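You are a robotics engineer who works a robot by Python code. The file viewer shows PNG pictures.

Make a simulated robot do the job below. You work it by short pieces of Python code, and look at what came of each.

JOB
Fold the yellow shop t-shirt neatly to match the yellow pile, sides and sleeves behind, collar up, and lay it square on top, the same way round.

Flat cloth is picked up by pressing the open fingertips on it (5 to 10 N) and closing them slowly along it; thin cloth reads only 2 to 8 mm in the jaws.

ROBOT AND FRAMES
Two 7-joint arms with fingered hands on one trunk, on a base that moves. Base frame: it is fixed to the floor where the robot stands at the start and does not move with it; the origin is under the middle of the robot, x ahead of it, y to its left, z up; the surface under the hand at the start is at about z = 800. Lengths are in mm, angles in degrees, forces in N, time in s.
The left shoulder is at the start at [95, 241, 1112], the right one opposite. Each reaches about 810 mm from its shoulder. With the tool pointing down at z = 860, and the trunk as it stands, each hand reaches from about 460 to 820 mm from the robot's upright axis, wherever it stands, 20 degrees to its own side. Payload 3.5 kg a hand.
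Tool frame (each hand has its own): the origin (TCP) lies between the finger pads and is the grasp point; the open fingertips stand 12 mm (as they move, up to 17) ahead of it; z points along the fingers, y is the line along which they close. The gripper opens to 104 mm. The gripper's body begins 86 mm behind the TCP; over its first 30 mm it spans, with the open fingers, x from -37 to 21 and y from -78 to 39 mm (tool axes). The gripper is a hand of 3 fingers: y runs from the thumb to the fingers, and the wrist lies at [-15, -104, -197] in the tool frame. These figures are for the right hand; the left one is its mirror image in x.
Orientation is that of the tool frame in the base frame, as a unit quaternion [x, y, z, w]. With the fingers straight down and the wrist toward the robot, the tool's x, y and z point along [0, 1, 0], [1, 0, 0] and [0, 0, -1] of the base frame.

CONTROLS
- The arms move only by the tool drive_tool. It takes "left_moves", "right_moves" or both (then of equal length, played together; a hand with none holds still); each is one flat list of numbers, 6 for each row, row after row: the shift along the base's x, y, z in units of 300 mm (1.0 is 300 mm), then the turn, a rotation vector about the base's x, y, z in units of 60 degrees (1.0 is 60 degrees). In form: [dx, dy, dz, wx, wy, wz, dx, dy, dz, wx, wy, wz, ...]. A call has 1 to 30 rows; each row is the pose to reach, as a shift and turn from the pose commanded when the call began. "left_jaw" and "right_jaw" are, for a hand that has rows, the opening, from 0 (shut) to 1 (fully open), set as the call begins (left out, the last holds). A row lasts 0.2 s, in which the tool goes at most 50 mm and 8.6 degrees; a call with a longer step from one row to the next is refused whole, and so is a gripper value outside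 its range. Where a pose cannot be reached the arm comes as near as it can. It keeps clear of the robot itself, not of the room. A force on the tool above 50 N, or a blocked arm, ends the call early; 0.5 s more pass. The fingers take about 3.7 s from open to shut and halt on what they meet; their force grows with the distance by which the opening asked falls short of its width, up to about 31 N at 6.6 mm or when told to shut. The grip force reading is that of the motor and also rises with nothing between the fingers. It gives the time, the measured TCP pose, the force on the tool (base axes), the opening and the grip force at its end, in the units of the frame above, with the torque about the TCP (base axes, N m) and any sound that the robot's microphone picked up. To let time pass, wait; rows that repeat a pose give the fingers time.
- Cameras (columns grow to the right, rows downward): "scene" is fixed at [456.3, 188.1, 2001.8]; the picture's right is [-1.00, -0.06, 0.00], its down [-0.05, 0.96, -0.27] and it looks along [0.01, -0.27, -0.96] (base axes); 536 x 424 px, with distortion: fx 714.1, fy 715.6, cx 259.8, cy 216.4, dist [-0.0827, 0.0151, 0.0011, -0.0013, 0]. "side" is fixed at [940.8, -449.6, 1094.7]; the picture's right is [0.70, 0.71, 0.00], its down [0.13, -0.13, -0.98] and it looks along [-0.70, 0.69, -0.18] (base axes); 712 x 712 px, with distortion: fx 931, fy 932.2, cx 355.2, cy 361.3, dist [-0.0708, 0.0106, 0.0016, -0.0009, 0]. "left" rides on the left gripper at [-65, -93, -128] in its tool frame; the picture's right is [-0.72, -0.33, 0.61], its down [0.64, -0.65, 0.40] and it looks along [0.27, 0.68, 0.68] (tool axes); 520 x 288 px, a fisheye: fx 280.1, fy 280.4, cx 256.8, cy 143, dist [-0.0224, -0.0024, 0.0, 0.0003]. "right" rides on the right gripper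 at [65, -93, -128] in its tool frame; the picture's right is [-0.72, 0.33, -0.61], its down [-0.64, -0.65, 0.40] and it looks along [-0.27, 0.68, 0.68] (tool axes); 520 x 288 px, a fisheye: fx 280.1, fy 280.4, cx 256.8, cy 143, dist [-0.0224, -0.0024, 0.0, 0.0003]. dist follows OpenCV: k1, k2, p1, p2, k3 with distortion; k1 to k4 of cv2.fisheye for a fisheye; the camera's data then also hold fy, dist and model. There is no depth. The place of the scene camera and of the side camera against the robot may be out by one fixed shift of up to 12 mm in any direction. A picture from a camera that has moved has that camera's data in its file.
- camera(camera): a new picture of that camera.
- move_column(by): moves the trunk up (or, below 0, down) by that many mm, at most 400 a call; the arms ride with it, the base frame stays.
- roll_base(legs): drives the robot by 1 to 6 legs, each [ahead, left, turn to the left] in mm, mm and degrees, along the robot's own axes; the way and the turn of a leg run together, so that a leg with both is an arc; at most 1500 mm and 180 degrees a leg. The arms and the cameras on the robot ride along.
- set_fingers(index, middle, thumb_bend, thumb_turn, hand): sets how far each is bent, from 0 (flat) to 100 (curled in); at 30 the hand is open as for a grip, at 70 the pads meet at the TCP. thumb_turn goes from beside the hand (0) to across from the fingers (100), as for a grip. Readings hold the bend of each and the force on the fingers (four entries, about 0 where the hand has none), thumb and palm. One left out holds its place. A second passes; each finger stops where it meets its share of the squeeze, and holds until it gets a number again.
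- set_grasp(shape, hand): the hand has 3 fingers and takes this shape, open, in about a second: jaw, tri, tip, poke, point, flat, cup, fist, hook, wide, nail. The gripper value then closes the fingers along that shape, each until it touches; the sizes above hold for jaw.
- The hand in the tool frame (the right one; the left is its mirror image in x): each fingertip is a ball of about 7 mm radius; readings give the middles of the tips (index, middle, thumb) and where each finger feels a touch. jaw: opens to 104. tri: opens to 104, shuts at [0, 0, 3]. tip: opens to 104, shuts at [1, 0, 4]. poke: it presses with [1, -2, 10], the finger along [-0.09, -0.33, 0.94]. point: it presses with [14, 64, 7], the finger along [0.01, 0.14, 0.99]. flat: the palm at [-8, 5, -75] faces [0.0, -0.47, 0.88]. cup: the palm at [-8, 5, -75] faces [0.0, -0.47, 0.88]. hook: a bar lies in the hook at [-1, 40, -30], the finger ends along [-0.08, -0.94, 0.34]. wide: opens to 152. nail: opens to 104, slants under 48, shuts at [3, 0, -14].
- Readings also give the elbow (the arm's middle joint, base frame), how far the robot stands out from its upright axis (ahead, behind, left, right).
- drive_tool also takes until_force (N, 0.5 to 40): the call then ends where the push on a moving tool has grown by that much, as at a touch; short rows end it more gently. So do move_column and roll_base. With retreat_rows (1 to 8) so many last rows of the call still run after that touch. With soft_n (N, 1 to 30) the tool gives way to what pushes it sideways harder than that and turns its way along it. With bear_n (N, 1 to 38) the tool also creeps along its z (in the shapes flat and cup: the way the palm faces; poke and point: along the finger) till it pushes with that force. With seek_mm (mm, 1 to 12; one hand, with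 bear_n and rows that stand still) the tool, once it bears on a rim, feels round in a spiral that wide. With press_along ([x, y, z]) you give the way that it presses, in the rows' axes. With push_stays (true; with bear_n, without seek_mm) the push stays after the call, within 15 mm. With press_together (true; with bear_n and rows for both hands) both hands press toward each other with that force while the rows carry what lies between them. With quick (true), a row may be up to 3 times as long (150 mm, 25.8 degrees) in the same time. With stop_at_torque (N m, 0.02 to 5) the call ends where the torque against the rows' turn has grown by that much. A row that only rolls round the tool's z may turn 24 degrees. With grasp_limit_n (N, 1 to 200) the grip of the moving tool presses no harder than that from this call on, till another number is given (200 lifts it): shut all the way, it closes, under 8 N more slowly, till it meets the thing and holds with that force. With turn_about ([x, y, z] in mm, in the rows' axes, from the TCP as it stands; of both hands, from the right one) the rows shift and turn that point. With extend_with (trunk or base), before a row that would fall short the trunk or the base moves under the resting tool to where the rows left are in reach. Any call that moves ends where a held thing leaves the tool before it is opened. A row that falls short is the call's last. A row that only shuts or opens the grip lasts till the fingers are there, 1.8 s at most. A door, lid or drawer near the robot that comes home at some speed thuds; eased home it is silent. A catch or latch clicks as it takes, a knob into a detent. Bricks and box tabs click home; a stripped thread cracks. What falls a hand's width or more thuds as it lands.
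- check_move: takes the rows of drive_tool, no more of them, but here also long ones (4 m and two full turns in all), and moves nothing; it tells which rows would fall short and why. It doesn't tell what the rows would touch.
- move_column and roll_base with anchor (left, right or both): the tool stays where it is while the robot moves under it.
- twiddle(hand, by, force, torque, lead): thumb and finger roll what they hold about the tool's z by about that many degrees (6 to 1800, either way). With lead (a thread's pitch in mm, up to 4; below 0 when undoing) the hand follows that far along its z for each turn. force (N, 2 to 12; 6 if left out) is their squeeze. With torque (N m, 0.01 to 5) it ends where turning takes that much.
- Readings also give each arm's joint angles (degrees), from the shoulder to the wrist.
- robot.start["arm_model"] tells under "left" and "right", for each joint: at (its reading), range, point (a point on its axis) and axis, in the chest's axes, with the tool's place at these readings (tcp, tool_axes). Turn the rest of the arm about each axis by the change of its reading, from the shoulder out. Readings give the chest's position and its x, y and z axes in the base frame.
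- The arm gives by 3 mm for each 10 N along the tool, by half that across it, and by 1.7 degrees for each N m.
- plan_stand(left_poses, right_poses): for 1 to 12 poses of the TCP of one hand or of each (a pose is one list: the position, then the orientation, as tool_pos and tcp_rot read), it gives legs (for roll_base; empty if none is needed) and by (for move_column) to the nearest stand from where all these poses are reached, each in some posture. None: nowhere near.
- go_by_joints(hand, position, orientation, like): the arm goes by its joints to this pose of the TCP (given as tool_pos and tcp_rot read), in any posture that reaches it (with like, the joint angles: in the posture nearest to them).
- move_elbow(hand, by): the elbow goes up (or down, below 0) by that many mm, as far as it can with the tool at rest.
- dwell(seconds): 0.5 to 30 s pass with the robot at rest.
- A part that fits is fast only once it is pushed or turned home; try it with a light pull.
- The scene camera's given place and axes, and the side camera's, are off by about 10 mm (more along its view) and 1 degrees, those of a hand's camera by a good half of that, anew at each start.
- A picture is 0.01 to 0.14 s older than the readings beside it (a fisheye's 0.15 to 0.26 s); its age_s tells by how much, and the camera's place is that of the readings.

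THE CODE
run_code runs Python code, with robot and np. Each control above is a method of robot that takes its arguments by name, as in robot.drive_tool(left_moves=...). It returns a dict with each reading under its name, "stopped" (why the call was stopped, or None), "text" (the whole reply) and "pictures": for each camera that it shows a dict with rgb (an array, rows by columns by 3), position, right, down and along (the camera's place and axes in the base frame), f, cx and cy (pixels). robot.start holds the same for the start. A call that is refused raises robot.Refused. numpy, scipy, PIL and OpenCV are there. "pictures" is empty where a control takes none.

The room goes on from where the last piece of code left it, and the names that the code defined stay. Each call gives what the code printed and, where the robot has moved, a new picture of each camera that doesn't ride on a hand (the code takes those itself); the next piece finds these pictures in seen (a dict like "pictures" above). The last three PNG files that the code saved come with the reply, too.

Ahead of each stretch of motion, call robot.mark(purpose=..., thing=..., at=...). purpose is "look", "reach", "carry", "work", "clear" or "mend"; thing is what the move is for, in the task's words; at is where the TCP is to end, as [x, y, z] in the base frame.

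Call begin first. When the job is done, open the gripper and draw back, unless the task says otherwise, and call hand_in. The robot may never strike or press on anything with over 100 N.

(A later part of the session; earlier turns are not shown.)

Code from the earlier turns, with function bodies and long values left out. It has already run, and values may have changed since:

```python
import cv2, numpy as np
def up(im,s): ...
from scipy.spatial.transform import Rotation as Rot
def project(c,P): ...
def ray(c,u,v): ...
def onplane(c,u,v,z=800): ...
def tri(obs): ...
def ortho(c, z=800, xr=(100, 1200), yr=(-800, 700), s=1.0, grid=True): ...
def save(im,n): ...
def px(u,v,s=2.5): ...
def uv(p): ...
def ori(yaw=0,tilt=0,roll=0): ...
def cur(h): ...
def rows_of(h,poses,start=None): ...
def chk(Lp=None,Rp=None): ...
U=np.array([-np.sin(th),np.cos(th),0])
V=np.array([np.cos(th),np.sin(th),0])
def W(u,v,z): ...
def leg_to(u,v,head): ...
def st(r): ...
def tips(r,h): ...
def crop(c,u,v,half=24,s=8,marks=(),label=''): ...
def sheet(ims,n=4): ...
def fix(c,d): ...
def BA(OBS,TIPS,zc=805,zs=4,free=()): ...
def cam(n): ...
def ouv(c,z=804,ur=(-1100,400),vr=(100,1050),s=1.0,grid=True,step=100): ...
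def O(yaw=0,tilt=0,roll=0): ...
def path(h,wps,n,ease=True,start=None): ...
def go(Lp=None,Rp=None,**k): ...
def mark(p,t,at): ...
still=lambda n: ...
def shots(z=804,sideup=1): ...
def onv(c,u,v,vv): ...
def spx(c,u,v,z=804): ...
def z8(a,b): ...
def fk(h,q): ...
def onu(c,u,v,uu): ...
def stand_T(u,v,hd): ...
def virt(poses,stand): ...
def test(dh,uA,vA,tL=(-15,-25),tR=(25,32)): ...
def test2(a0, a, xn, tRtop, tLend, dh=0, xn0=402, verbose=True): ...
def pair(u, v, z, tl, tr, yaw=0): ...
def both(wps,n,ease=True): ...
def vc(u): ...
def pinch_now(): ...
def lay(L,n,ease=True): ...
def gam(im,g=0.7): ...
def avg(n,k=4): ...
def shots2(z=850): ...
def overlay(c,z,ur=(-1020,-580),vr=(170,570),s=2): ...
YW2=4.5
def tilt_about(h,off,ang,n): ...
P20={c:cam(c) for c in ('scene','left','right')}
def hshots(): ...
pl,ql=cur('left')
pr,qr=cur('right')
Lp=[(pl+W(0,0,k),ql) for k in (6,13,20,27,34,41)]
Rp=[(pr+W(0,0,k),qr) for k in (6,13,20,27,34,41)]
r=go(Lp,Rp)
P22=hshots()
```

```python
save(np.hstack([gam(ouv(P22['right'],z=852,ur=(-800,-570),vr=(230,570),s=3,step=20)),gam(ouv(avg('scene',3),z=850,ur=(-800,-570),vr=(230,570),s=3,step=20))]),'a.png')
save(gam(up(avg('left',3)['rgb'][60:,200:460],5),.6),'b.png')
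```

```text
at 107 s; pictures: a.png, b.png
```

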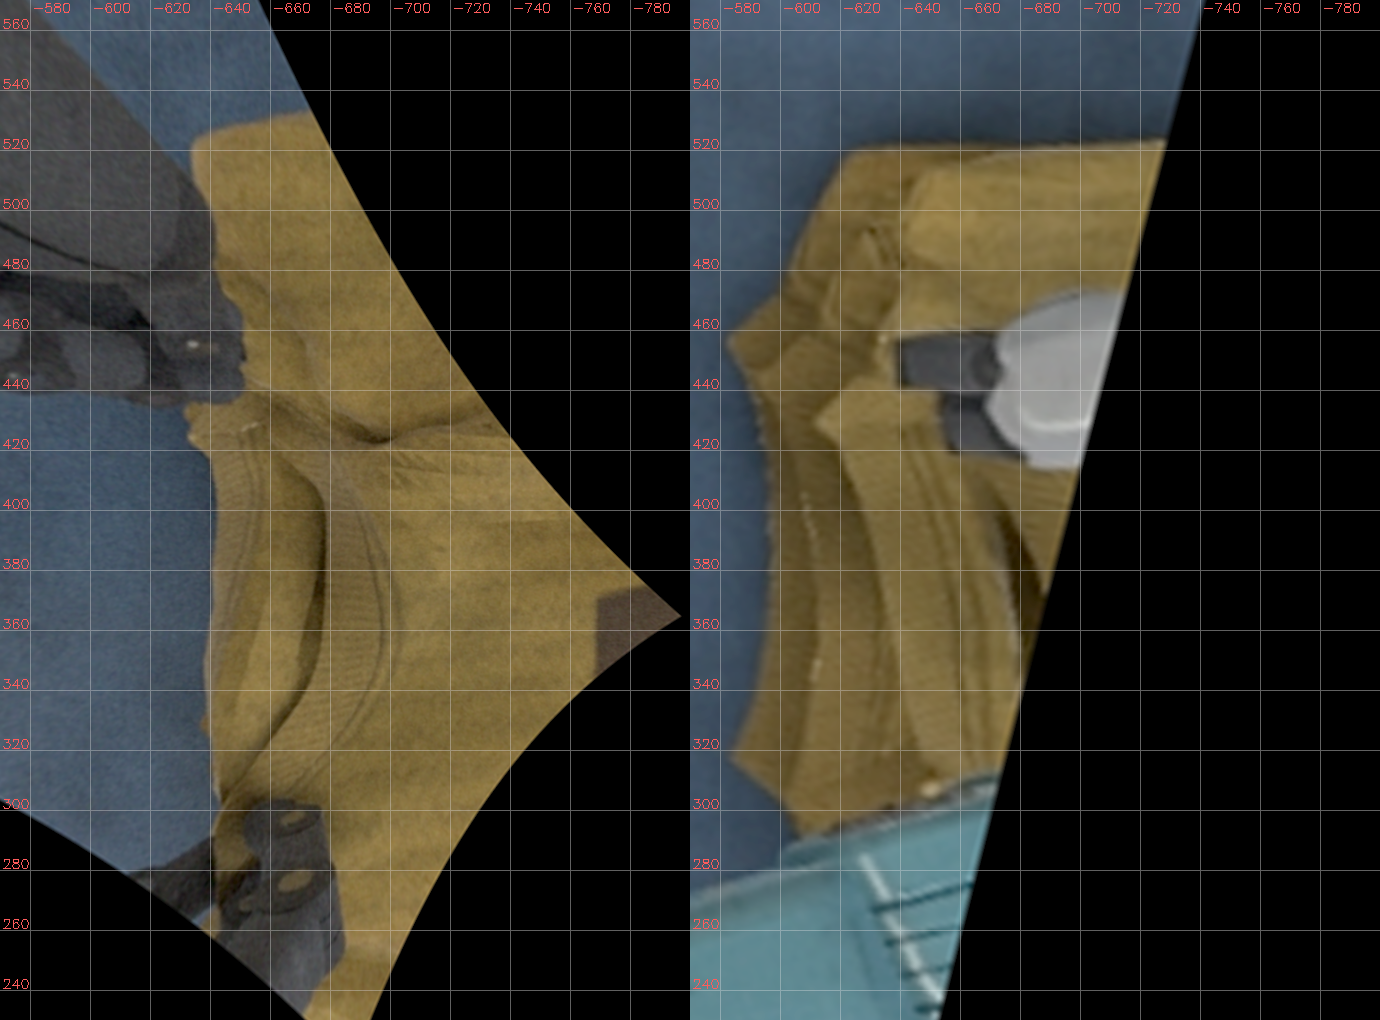

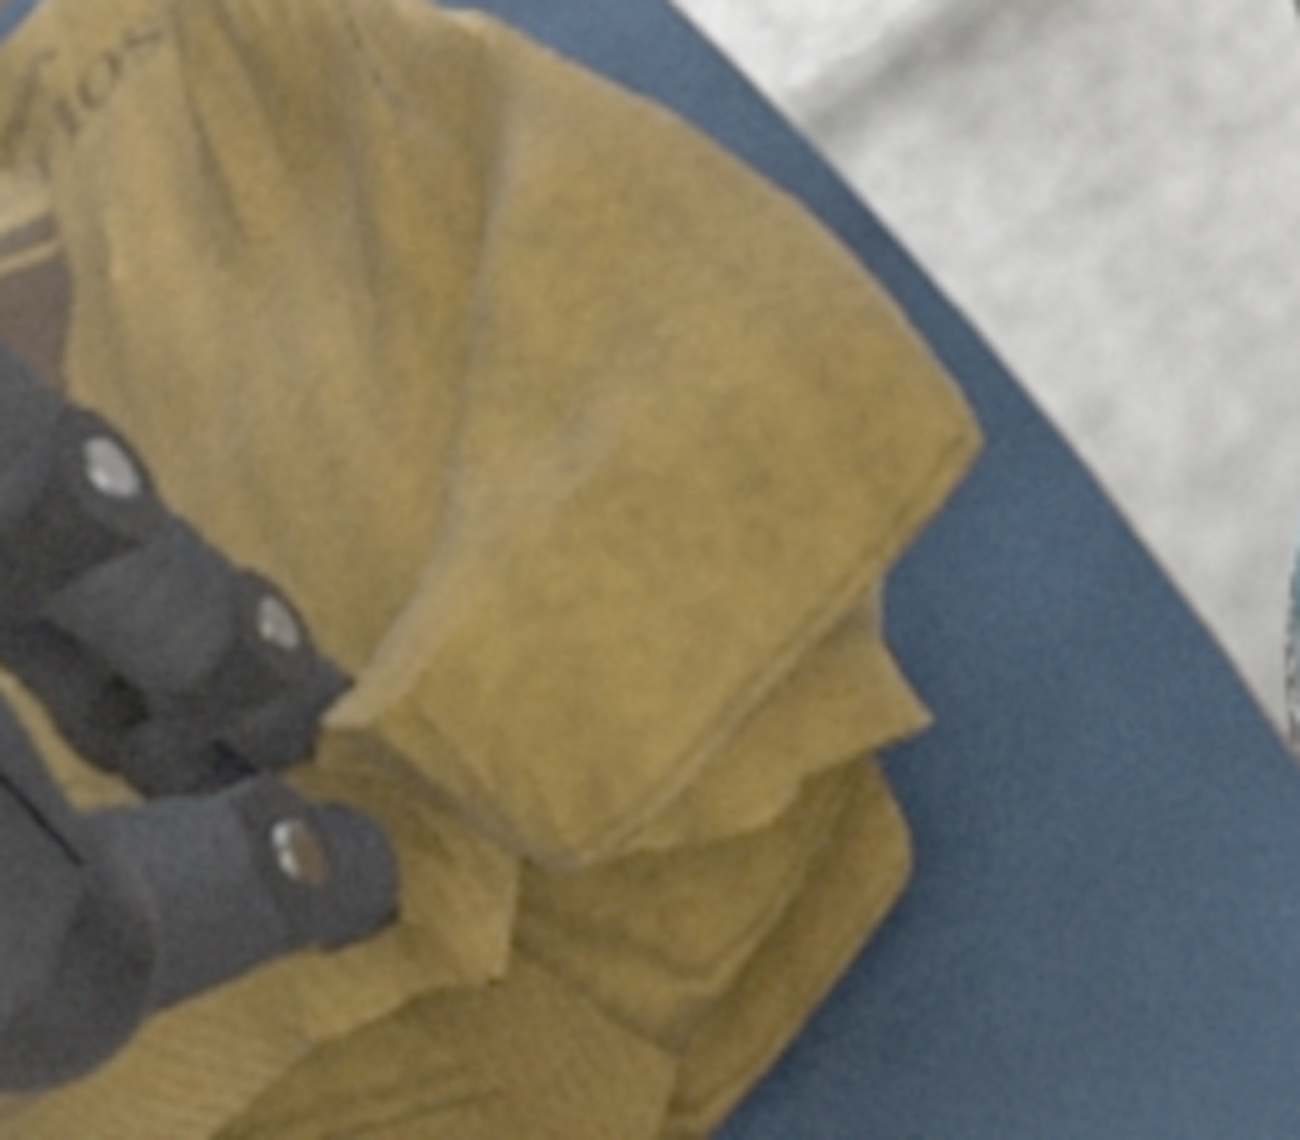

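```python
mark('mend','yellow t-shirt',W(-650,455,875))
Lp=path('left',[(W(-676,300,945),O(-90+YW2,12))],10)
Rp=path('right',[(W(-640,452,905),O(90+YW2,-18)),(W(-590,462,915),O(90+YW2,-38))],10)
c=chk(Lp,Rp)
if 'every row is in reach' in c['text']:
    r=go(Lp,Rp,right_jaw=0.65);print(r['right_fingertips'])
    P23=hshots()
```

```text
right hand would fall short: row 5, 6, 7, 8, 9, 10 (row 5: joint 2 at its end (1 is at the shoulder); short by 4.0 mm and 1.0 degrees; no clear posture reaches the last pose from here; it does with the base 71.0 mm ahead and 71.0 to the left and the trunk moved by -150.0; with extend_with the robot looks for a place from which the rows are in reach)
left fingertips at the last pose, as now bent (base frame): [[491.0, -551.0, 941.0], [507.0, -546.0, 941.0], [491.0, -536.0, 938.0]]
right fingertips at the last pose, as now bent (base frame): [[616.0, -417.0, 910.0], [632.0, -411.0, 910.0], [623.0, -412.0, 913.0]]
at 107 s; pictures: scene, side
```

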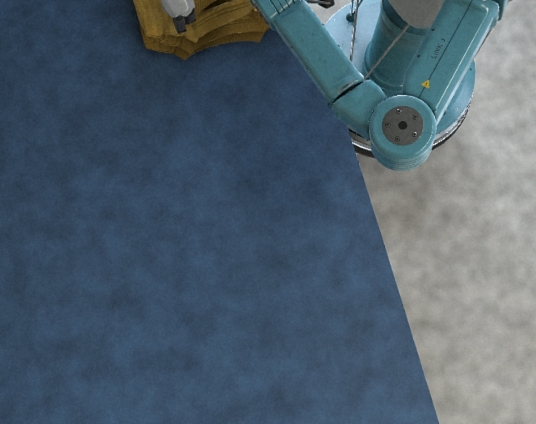

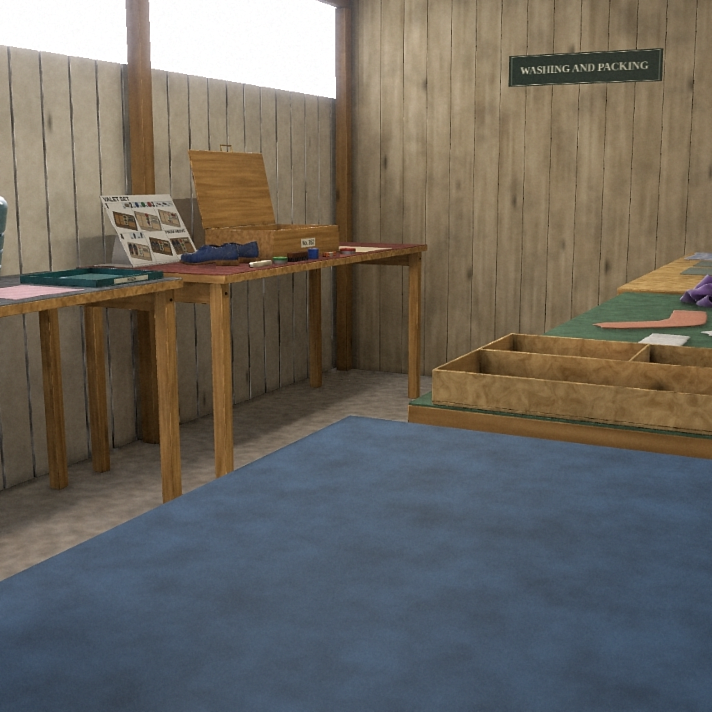

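```python
G=150
Ls=[(W(-669,294,874),O(-90+YW2,9)),(W(-660,296,925),O(-90+YW2,12)),(W(-660,296,925),O(-90+YW2,12))]
Rs=[(W(-640,452,905),O(90+YW2,-18)),(W(-590,460,905),O(90+YW2,-38)),(W(-635,455,868),O(90+YW2,-38))]
seq=[(-690,372,980,12,-25),(-790,377,1090,15,-10),(-930,384,1150,25,0),(-850,380,1060,22,-10),(-740,373,940,22,-20),(-650,369,862,25,-30)]
ps=[pair(*w,YW2) for w in seq]
Ls+=[p[0] for p in ps];Rs+=[p[1] for p in ps]
for stB in [(-640,-102),(-610,-102),(-580,-102),(-610,-80),(-580,-80),(-580,-125),(-550,-102)]:
    A=(*stB,19.2)
    t=robot.check_move(left_moves=rows_of('left',virt(Ls,A)),right_moves=rows_of('right',virt(Rs,A)))['text']
    print(stB,' | '.join(l.split('degrees')[0] for l in t.split('\n') if 'fingertips' not in l))
```

```text
(-640, -102) every row is in reach
(-610, -102) every row is in reach
(-580, -102) left hand would fall short: row 6 (row 6: joint 2 at its end (1 is at the shoulder); short by 16.0 mm and 1.0 
(-610, -80) every row is in reach
(-580, -80) left hand would fall short: row 6 (row 6: joint 2 at its end (1 is at the shoulder); short by 8.0 mm and 0.0 
(-580, -125) left hand would fall short: row 6 (row 6: joint 2 at its end (1 is at the shoulder); short by 29.0 mm and 2.0  | right hand would fall short: row 6 (row 6: joint 6 at its end (1 is at the shoulder); short by 36.0 mm and 2.0 
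(-550, -102) left hand would fall short: row 6, 7 (row 6: joint 2 at its end (1 is at the shoulder); short by 54.0 mm and 3.0  | right hand would fall short: row 6 (row 6: joint 6 at its end (1 is at the shoulder); short by 24.0 mm and 2.0
at 107 s; pictures: scene, side
```

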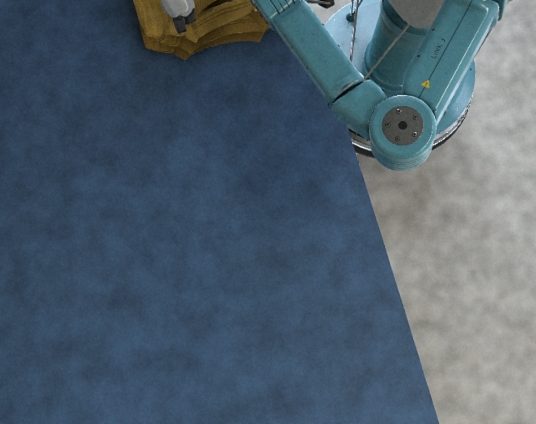

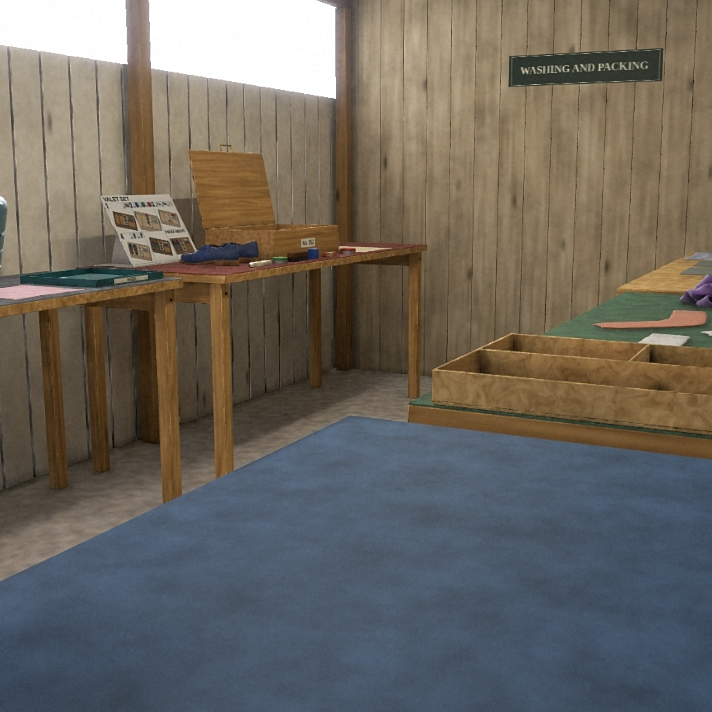

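```python
lg=leg_to(-630,-100,19.2);print(lg)
r=st(robot.roll_base(legs=[lg],anchor='both'));print(uv(np.array(r['robot x, y, heading'])))
Lp=path('left',[(W(-660,298,935),O(-90+YW2,12))],10)
Rp=path('right',[(W(-640,452,910),O(90+YW2,-18)),(W(-570,462,915),O(90+YW2,-38))],10)
c=chk(Lp,Rp)
if 'every row is in reach' in c['text']:
    r=go(Lp,Rp,right_jaw=0.65);print(r['right_fingertips'])
    P23=hshots()
```

```text
[4.581183788996995, 110.84300755126051, 0.0]
t 110.4 stopped None
  left uvz [-670.9  293.7  873.5] F(uvz) [ 0.   0.3 -0.4] w 0.0 g 31.3 ff [0.0, 0.1, 0.0, 0.1, 0.1, 0.2]
  right uvz [-660.   444.3  871.4] F(uvz) [ 0.7 -0.1 -0.3] w 0.0 g 2.9 ff [0.0, 0.0, 0.0, 0.1, 0.1, 0.1]
[-633.7 -103.6   19.2]
right hand would fall short: row 10 (row 10: joint 2 at its end (1 is at the shoulder); short by 6.0 mm and 1.0 degrees; the last pose is in reach with the trunk moved by -50.0 mm; with extend_with the robot looks for a place from which the rows are in reach)
left fingertips at the last pose, as now bent (base frame): [[484.0, -537.0, 932.0], [500.0, -532.0, 931.0], [484.0, -521.0, 929.0]]
right fingertips at the last pose, as now bent (base frame): [[611.0, -401.0, 911.0], [627.0, -393.0, 910.0], [621.0, -402.0, 917.0]]
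at 110 s; pictures: scene, side
```

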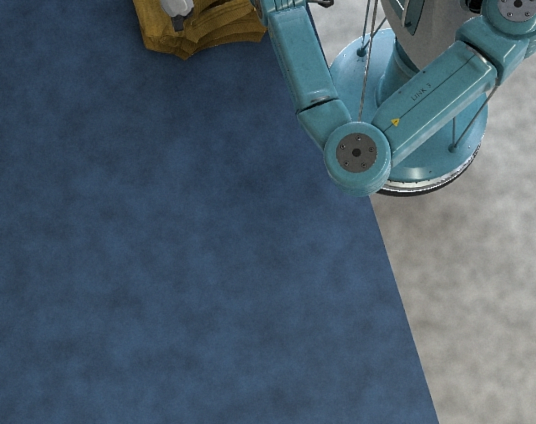

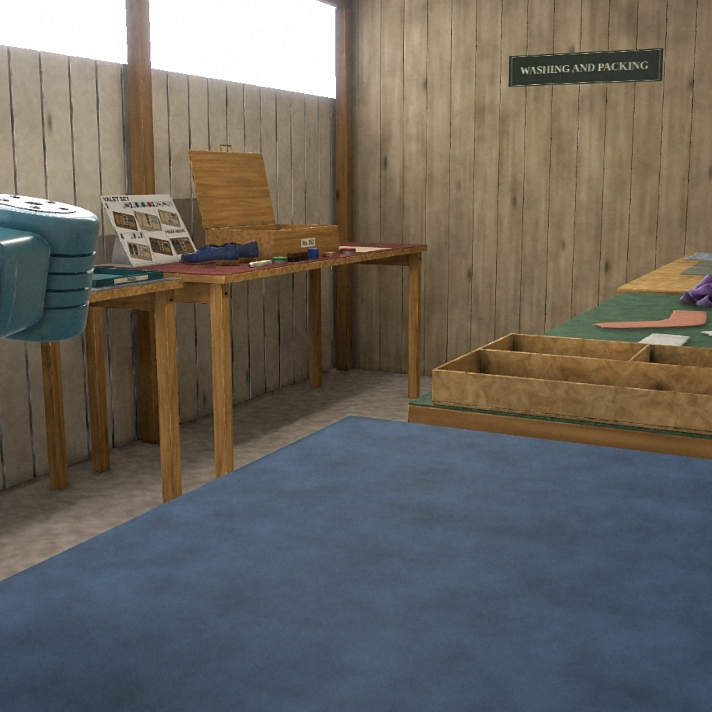

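```python
Lp=path('left',[(W(-655,298,940),O(-90+YW2,12))],8)
Rp=path('right',[(W(-665,460,945),O(90+YW2,-14))],8)
c=chk(Lp,Rp)
if 'every row is in reach' in c['text']:
    r=go(Lp,Rp,right_jaw=0.65);print(r['right_fingertips'])
    P23=hshots()
```

```text
every row is in reach
left fingertips at the last pose, as now bent (base frame): [[483.0, -532.0, 937.0], [499.0, -527.0, 936.0], [482.0, -517.0, 934.0]]
right fingertips at the last pose, as now bent (base frame): [[638.0, -490.0, 941.0], [654.0, -482.0, 940.0], [649.0, -493.0, 945.0]]
t 112.5 stopped None
  left uvz [-655.4  298.1  939.8] F(uvz) [-0.4  0.8 -1.2] w 0.0 g 30.7 ff [0.0, 0.0, 0.0, 0.0, 0.0, 0.1]
  right uvz [-665.1  459.8  945. ] F(uvz) [ 0.1 -0.3 -1.2] w 68.0 g 0.0 ff [0.1, 0.0, 0.1, 0.0, 0.1, 0.0]
[[5.8, 40.5, 4.6], [-10.4, 41.4, 3.7], [-0.2, -42.6, 2.3]]
at 113 s; pictures: scene, side, h.png, a.png
```

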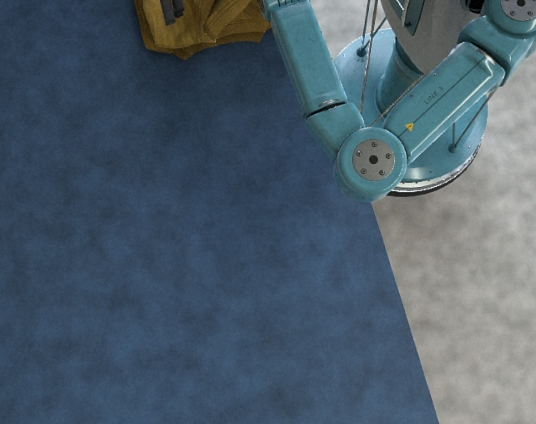

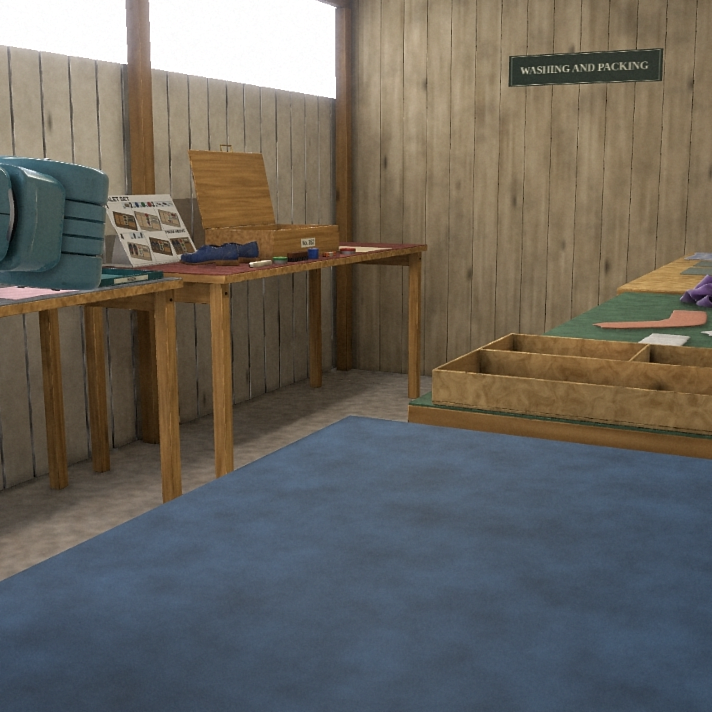

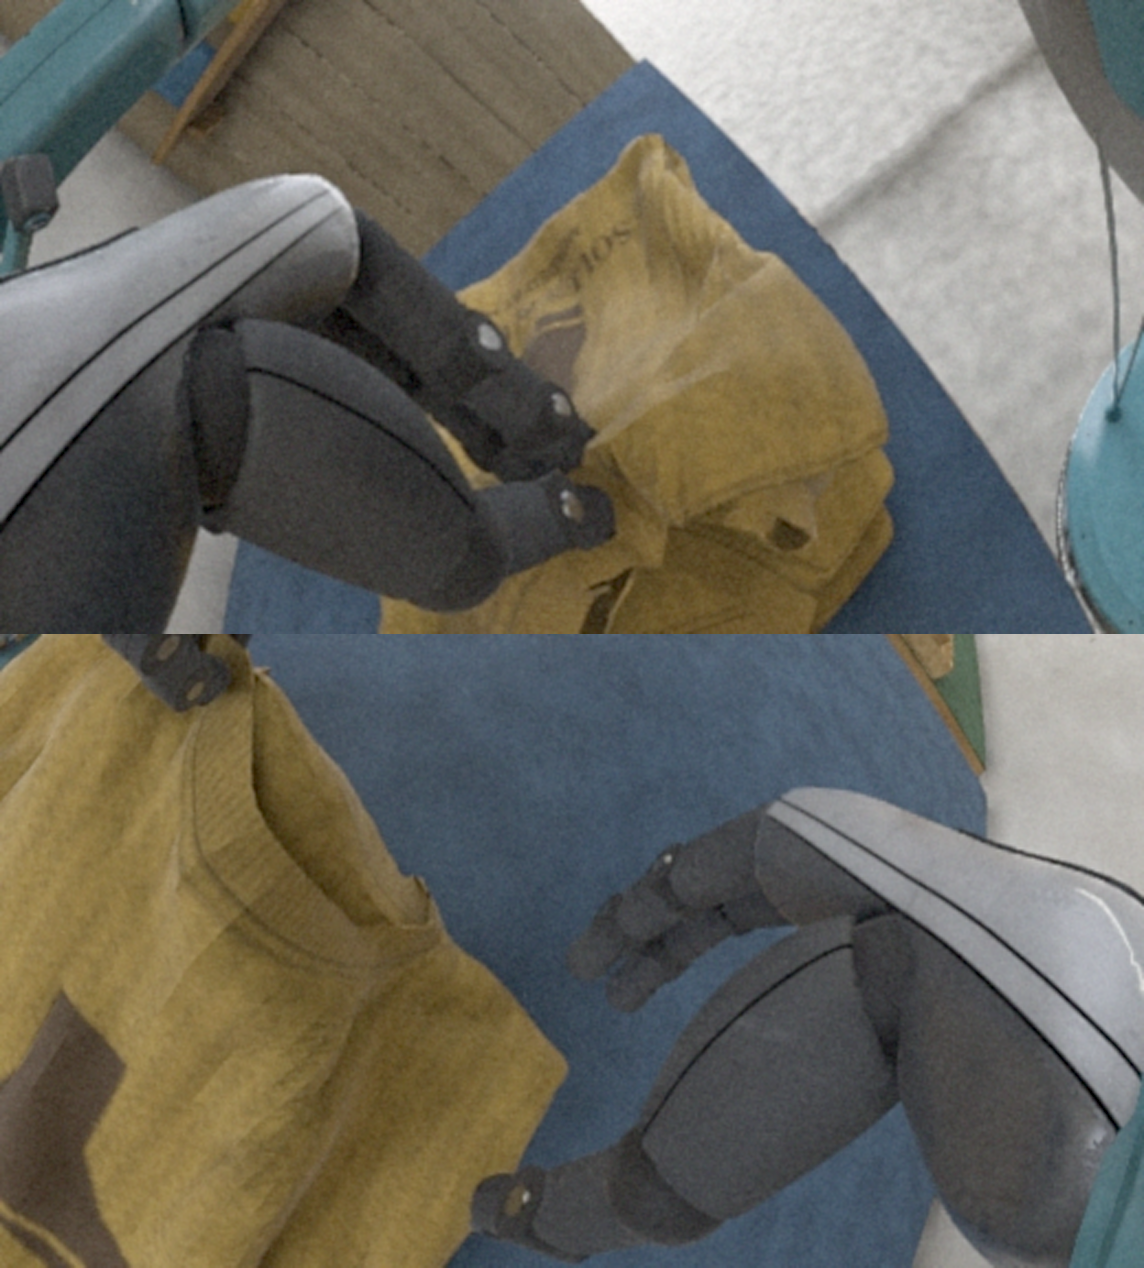

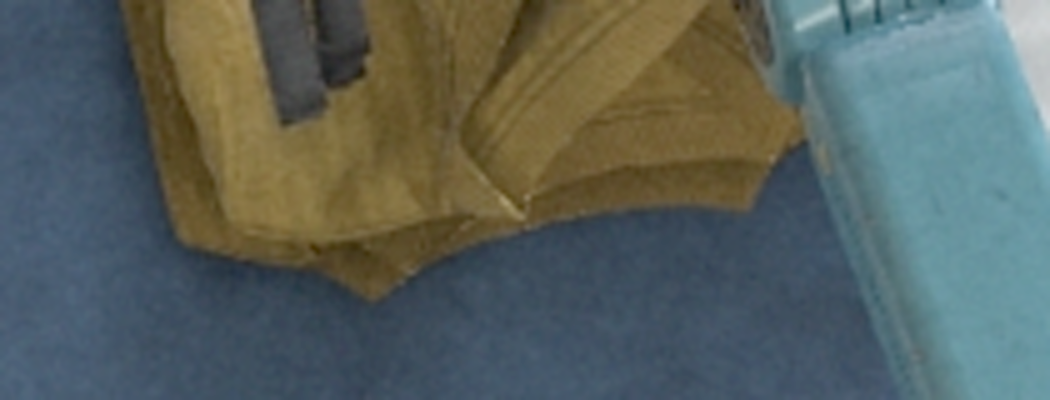

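```python
sA=avg('scene',4);rA=avg('right',3);lA=avg('left',3)
def s5(a,b): return (110+(a+.5)/5-.5,(b+.5)/5-.5)
def r22(a,b): return ((a+.5)/2.2-.5,(b-634+.5)/2.2-.5)
for n,o in {'far tip':[(sA,*s5(527,222)),(rA,*r22(420,875))],'junction':[(sA,*s5(470,215)),(rA,*r22(443,935))],'shoulder':[(sA,*s5(232,222)),(rA,*r22(567,1068))]}.items():
    p,e=tri(o);print(n,uv(p),e)
save(gam(up(sA['rgb'][0:70,125:280],9),.6),'a.png')
save(gam(up(lA['rgb'][170:,150:430],5),.55),'b.png')
save(gam(up(rA['rgb'][0:240,40:300],5),.6),'c.png')
```

```text
far tip [-601.3  395.8  846.1] [0.3, 0.3]
junction [-611.9  418.3  842.4] [3.6, 3.6]
shoulder [-623.2  499.9  855.7] [0.1, 0.1]
at 113 s; pictures: a.png, b.png, c.png
```

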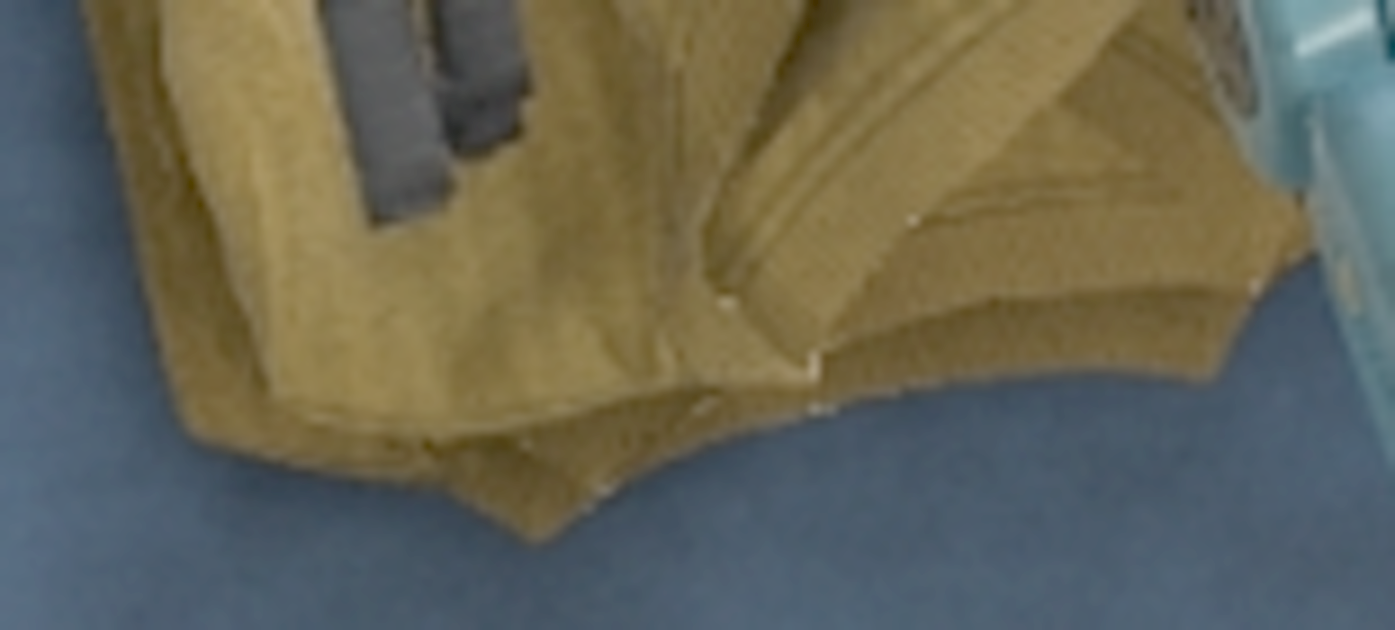

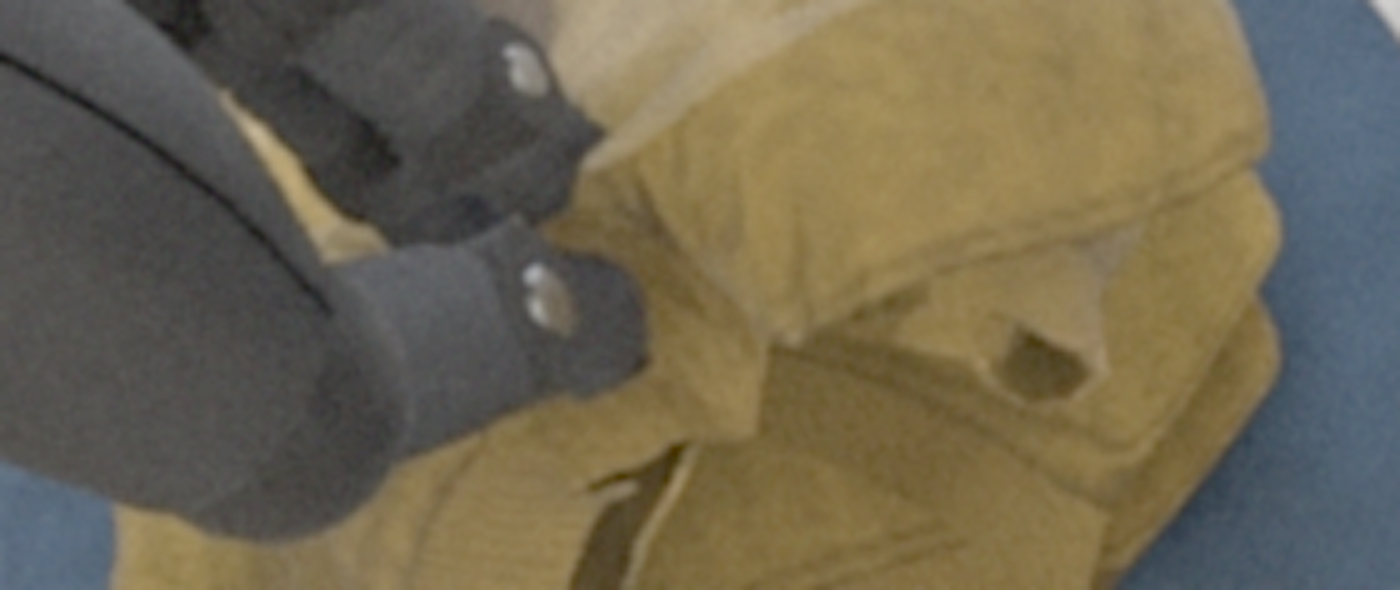

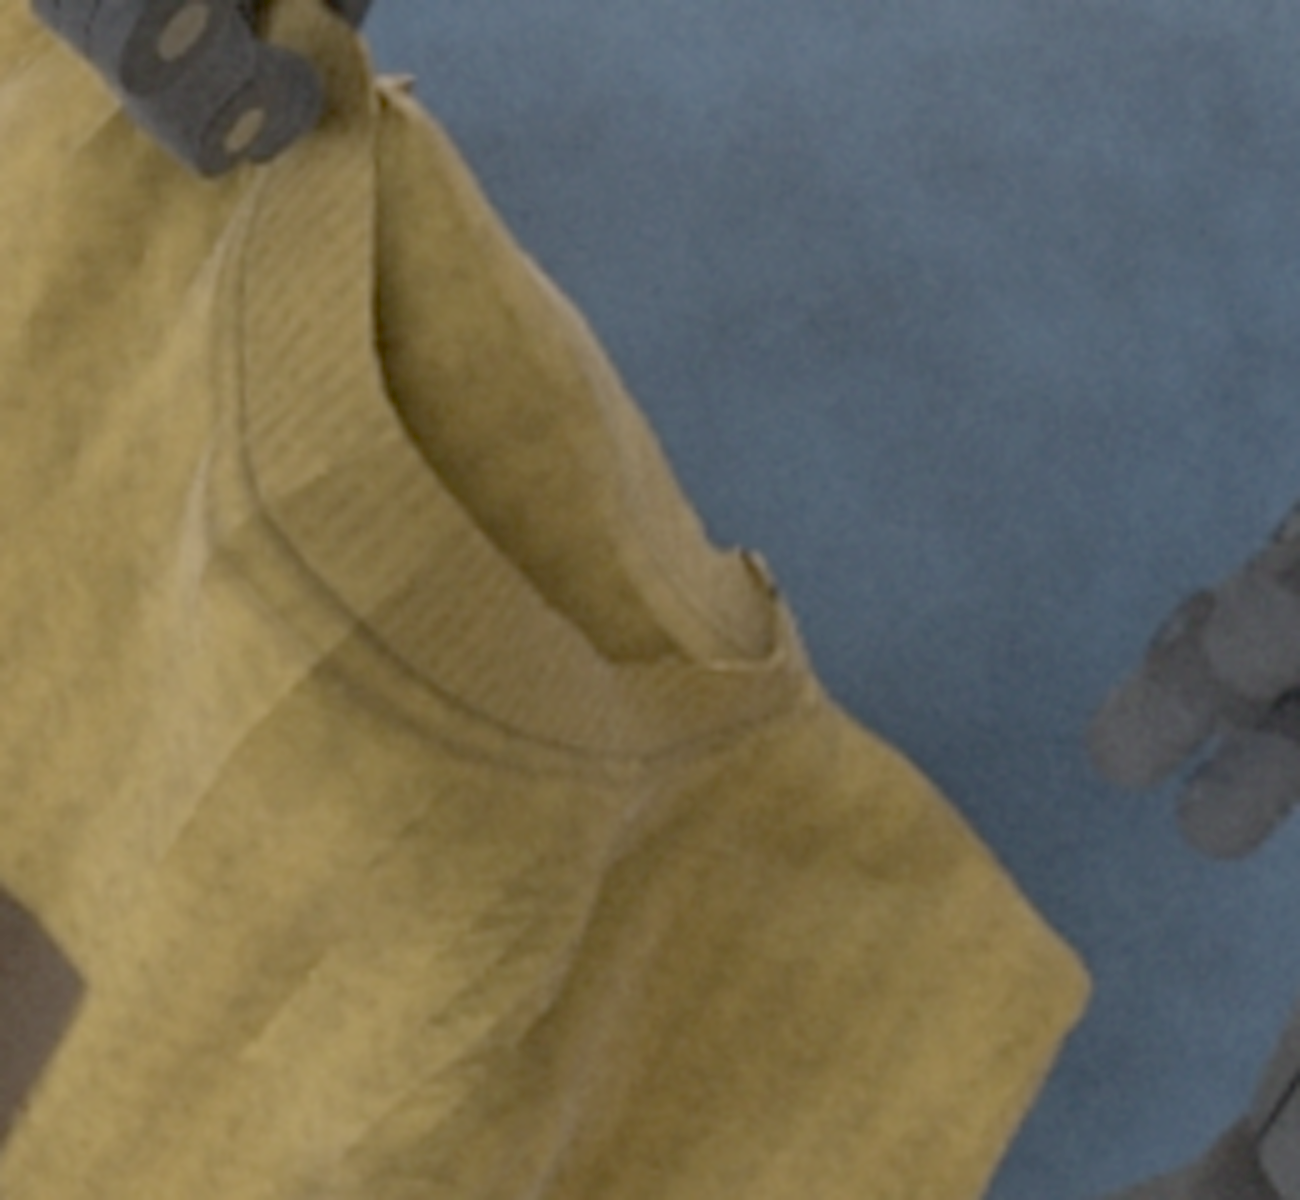

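```python
q=O(90+YW2,-18)
Rp=path('right',[(W(-640,440,885),q),(W(-640,431,853),q)],7)
c=chk(None,Rp)
if 'every row is in reach' in c['text']:
    go(None,Rp,right_jaw=0.52)
    r=st(robot.drive_tool(right_moves=still(10),bear_n=4))
    print([uv(t) for t in tips(r,'right')],uv(np.array(r['right_wrist_torque'])*1000))
    P24=hshots()
```

```text
every row is in reach
right fingertips at the last pose, as now bent (base frame): [[590.0, -442.0, 837.0], [605.0, -434.0, 836.0], [625.0, -511.0, 863.0]]
t 114.5 stopped None
  left uvz [-655.5  298.   939.7] F(uvz) [-0.   0.4 -1.3] w 0.0 g 31.1 ff [0.1, 0.1, 0.0, 0.1, 0.1, 0.1]
  right uvz [-639.9  430.5  852.4] F(uvz) [ 0.2  0.1 -0.7] w 53.6 g 0.1 ff [0.0, 0.0, 0.1, 0.1, 0.0, 0.0]
t 117.1 stopped None
  left uvz [-655.4  297.9  939.6] F(uvz) [ 0.1  0.4 -0.5] w 0.0 g 30.8 ff [0.1, 0.1, 0.1, 0.0, 0.0, 0.0]
  right uvz [-644.4  431.2  838.7] F(uvz) [ 0.5 -0.5  1.4] w 53.9 g 0.0 ff [0.0, 0.0, 0.0, 0.1, 0.1, 0.0]
[array([-614.1,  422.4,  824. ]), array([-612.7,  439.4,  823.9]), array([-678.2,  434. ,  846.6])] [-15.5  79.1 -10. ]
at 117 s; pictures: scene, side, h.png, a.png
```

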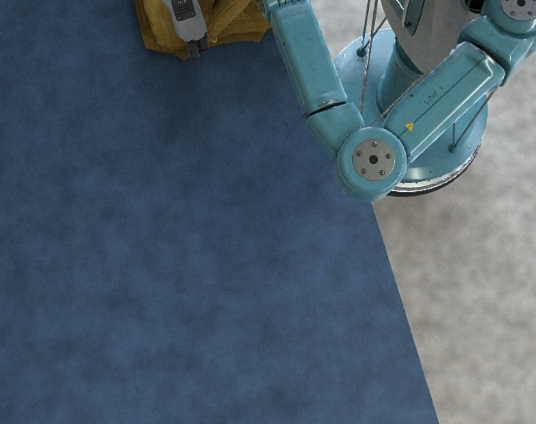

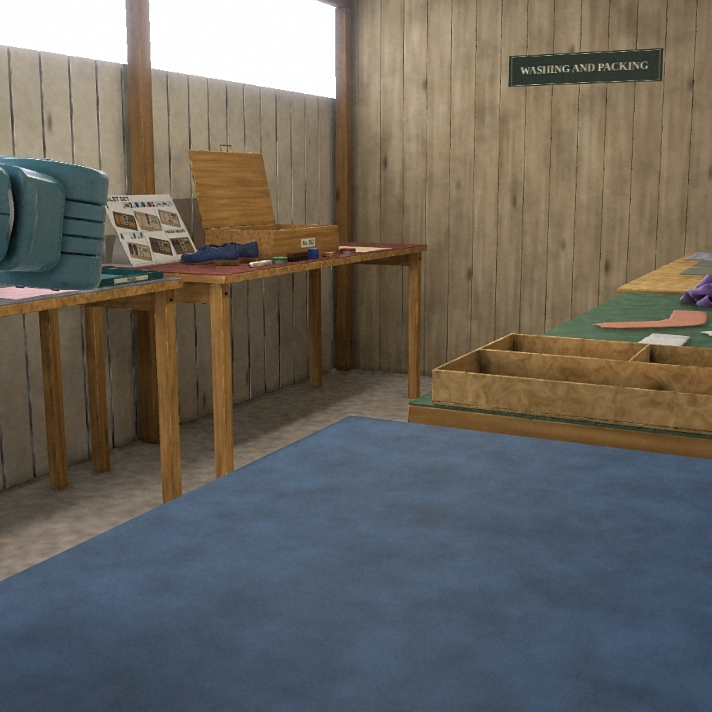

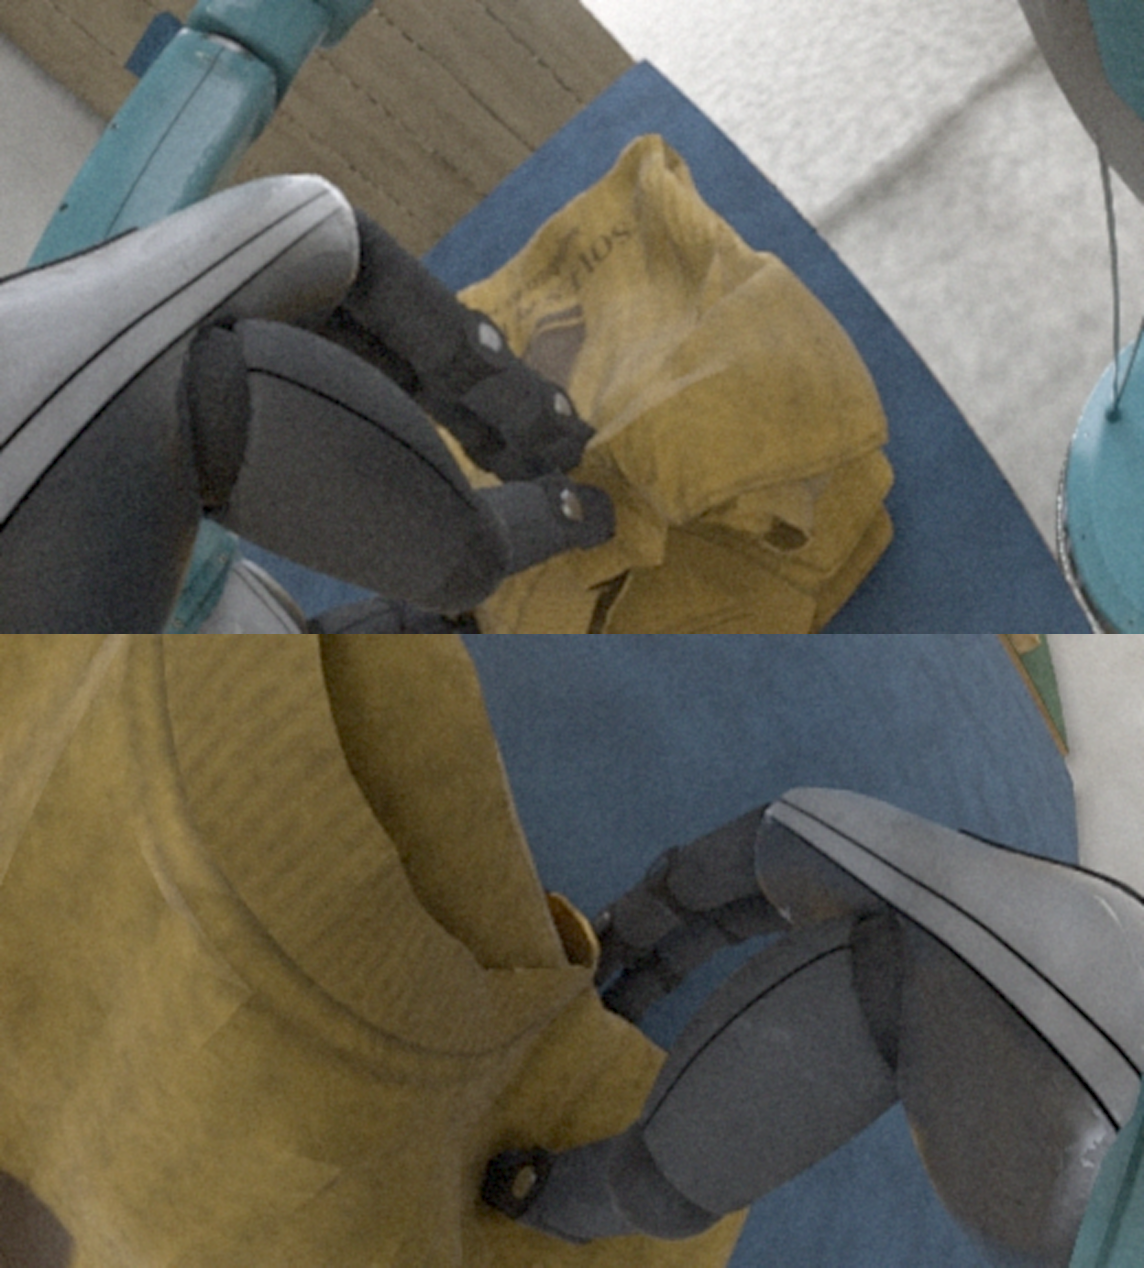

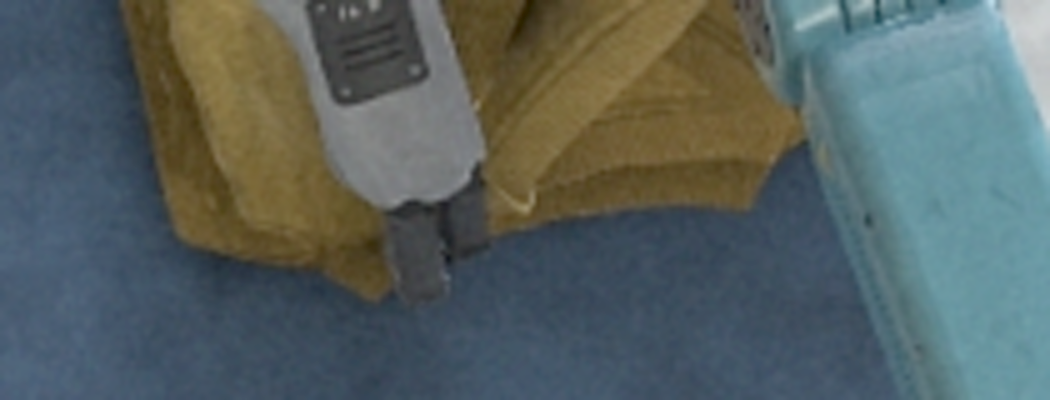

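```python
pr,qr=cur('right');print(uv(pr))
Rp=[(pr+W(-min(k,5)*1.2,0,-min(k,5)*0.2),qr) for k in range(1,12)]
r=go(None,Rp,right_jaw=0,grasp_limit_n=16)
print(r['right_fingertips'],r['right_bend'])
P25=hshots()
```

```text
[-644.4  431.2  838.7]
t 119.8 stopped None
  left uvz [-655.5  298.   939.6] F(uvz) [-0.5  1.  -1.3] w 0.0 g 31.6 ff [0.1, 0.0, 0.1, 0.0, 0.0, 0.0]
  right uvz [-650.7  430.8  837.7] F(uvz) [ 0.5 -0.6  1. ] w 0.8 g 16.3 ff [0.0, 0.1, 0.0, 0.1, 0.0, 0.1]
[[5.7, 3.7, 5.9], [-11.4, 3.6, 4.5], [0.5, -17.9, 3.6]] [69.0, 71.0, 66.0, 100.0]
at 120 s; pictures: scene, side, h.png, a.png
```

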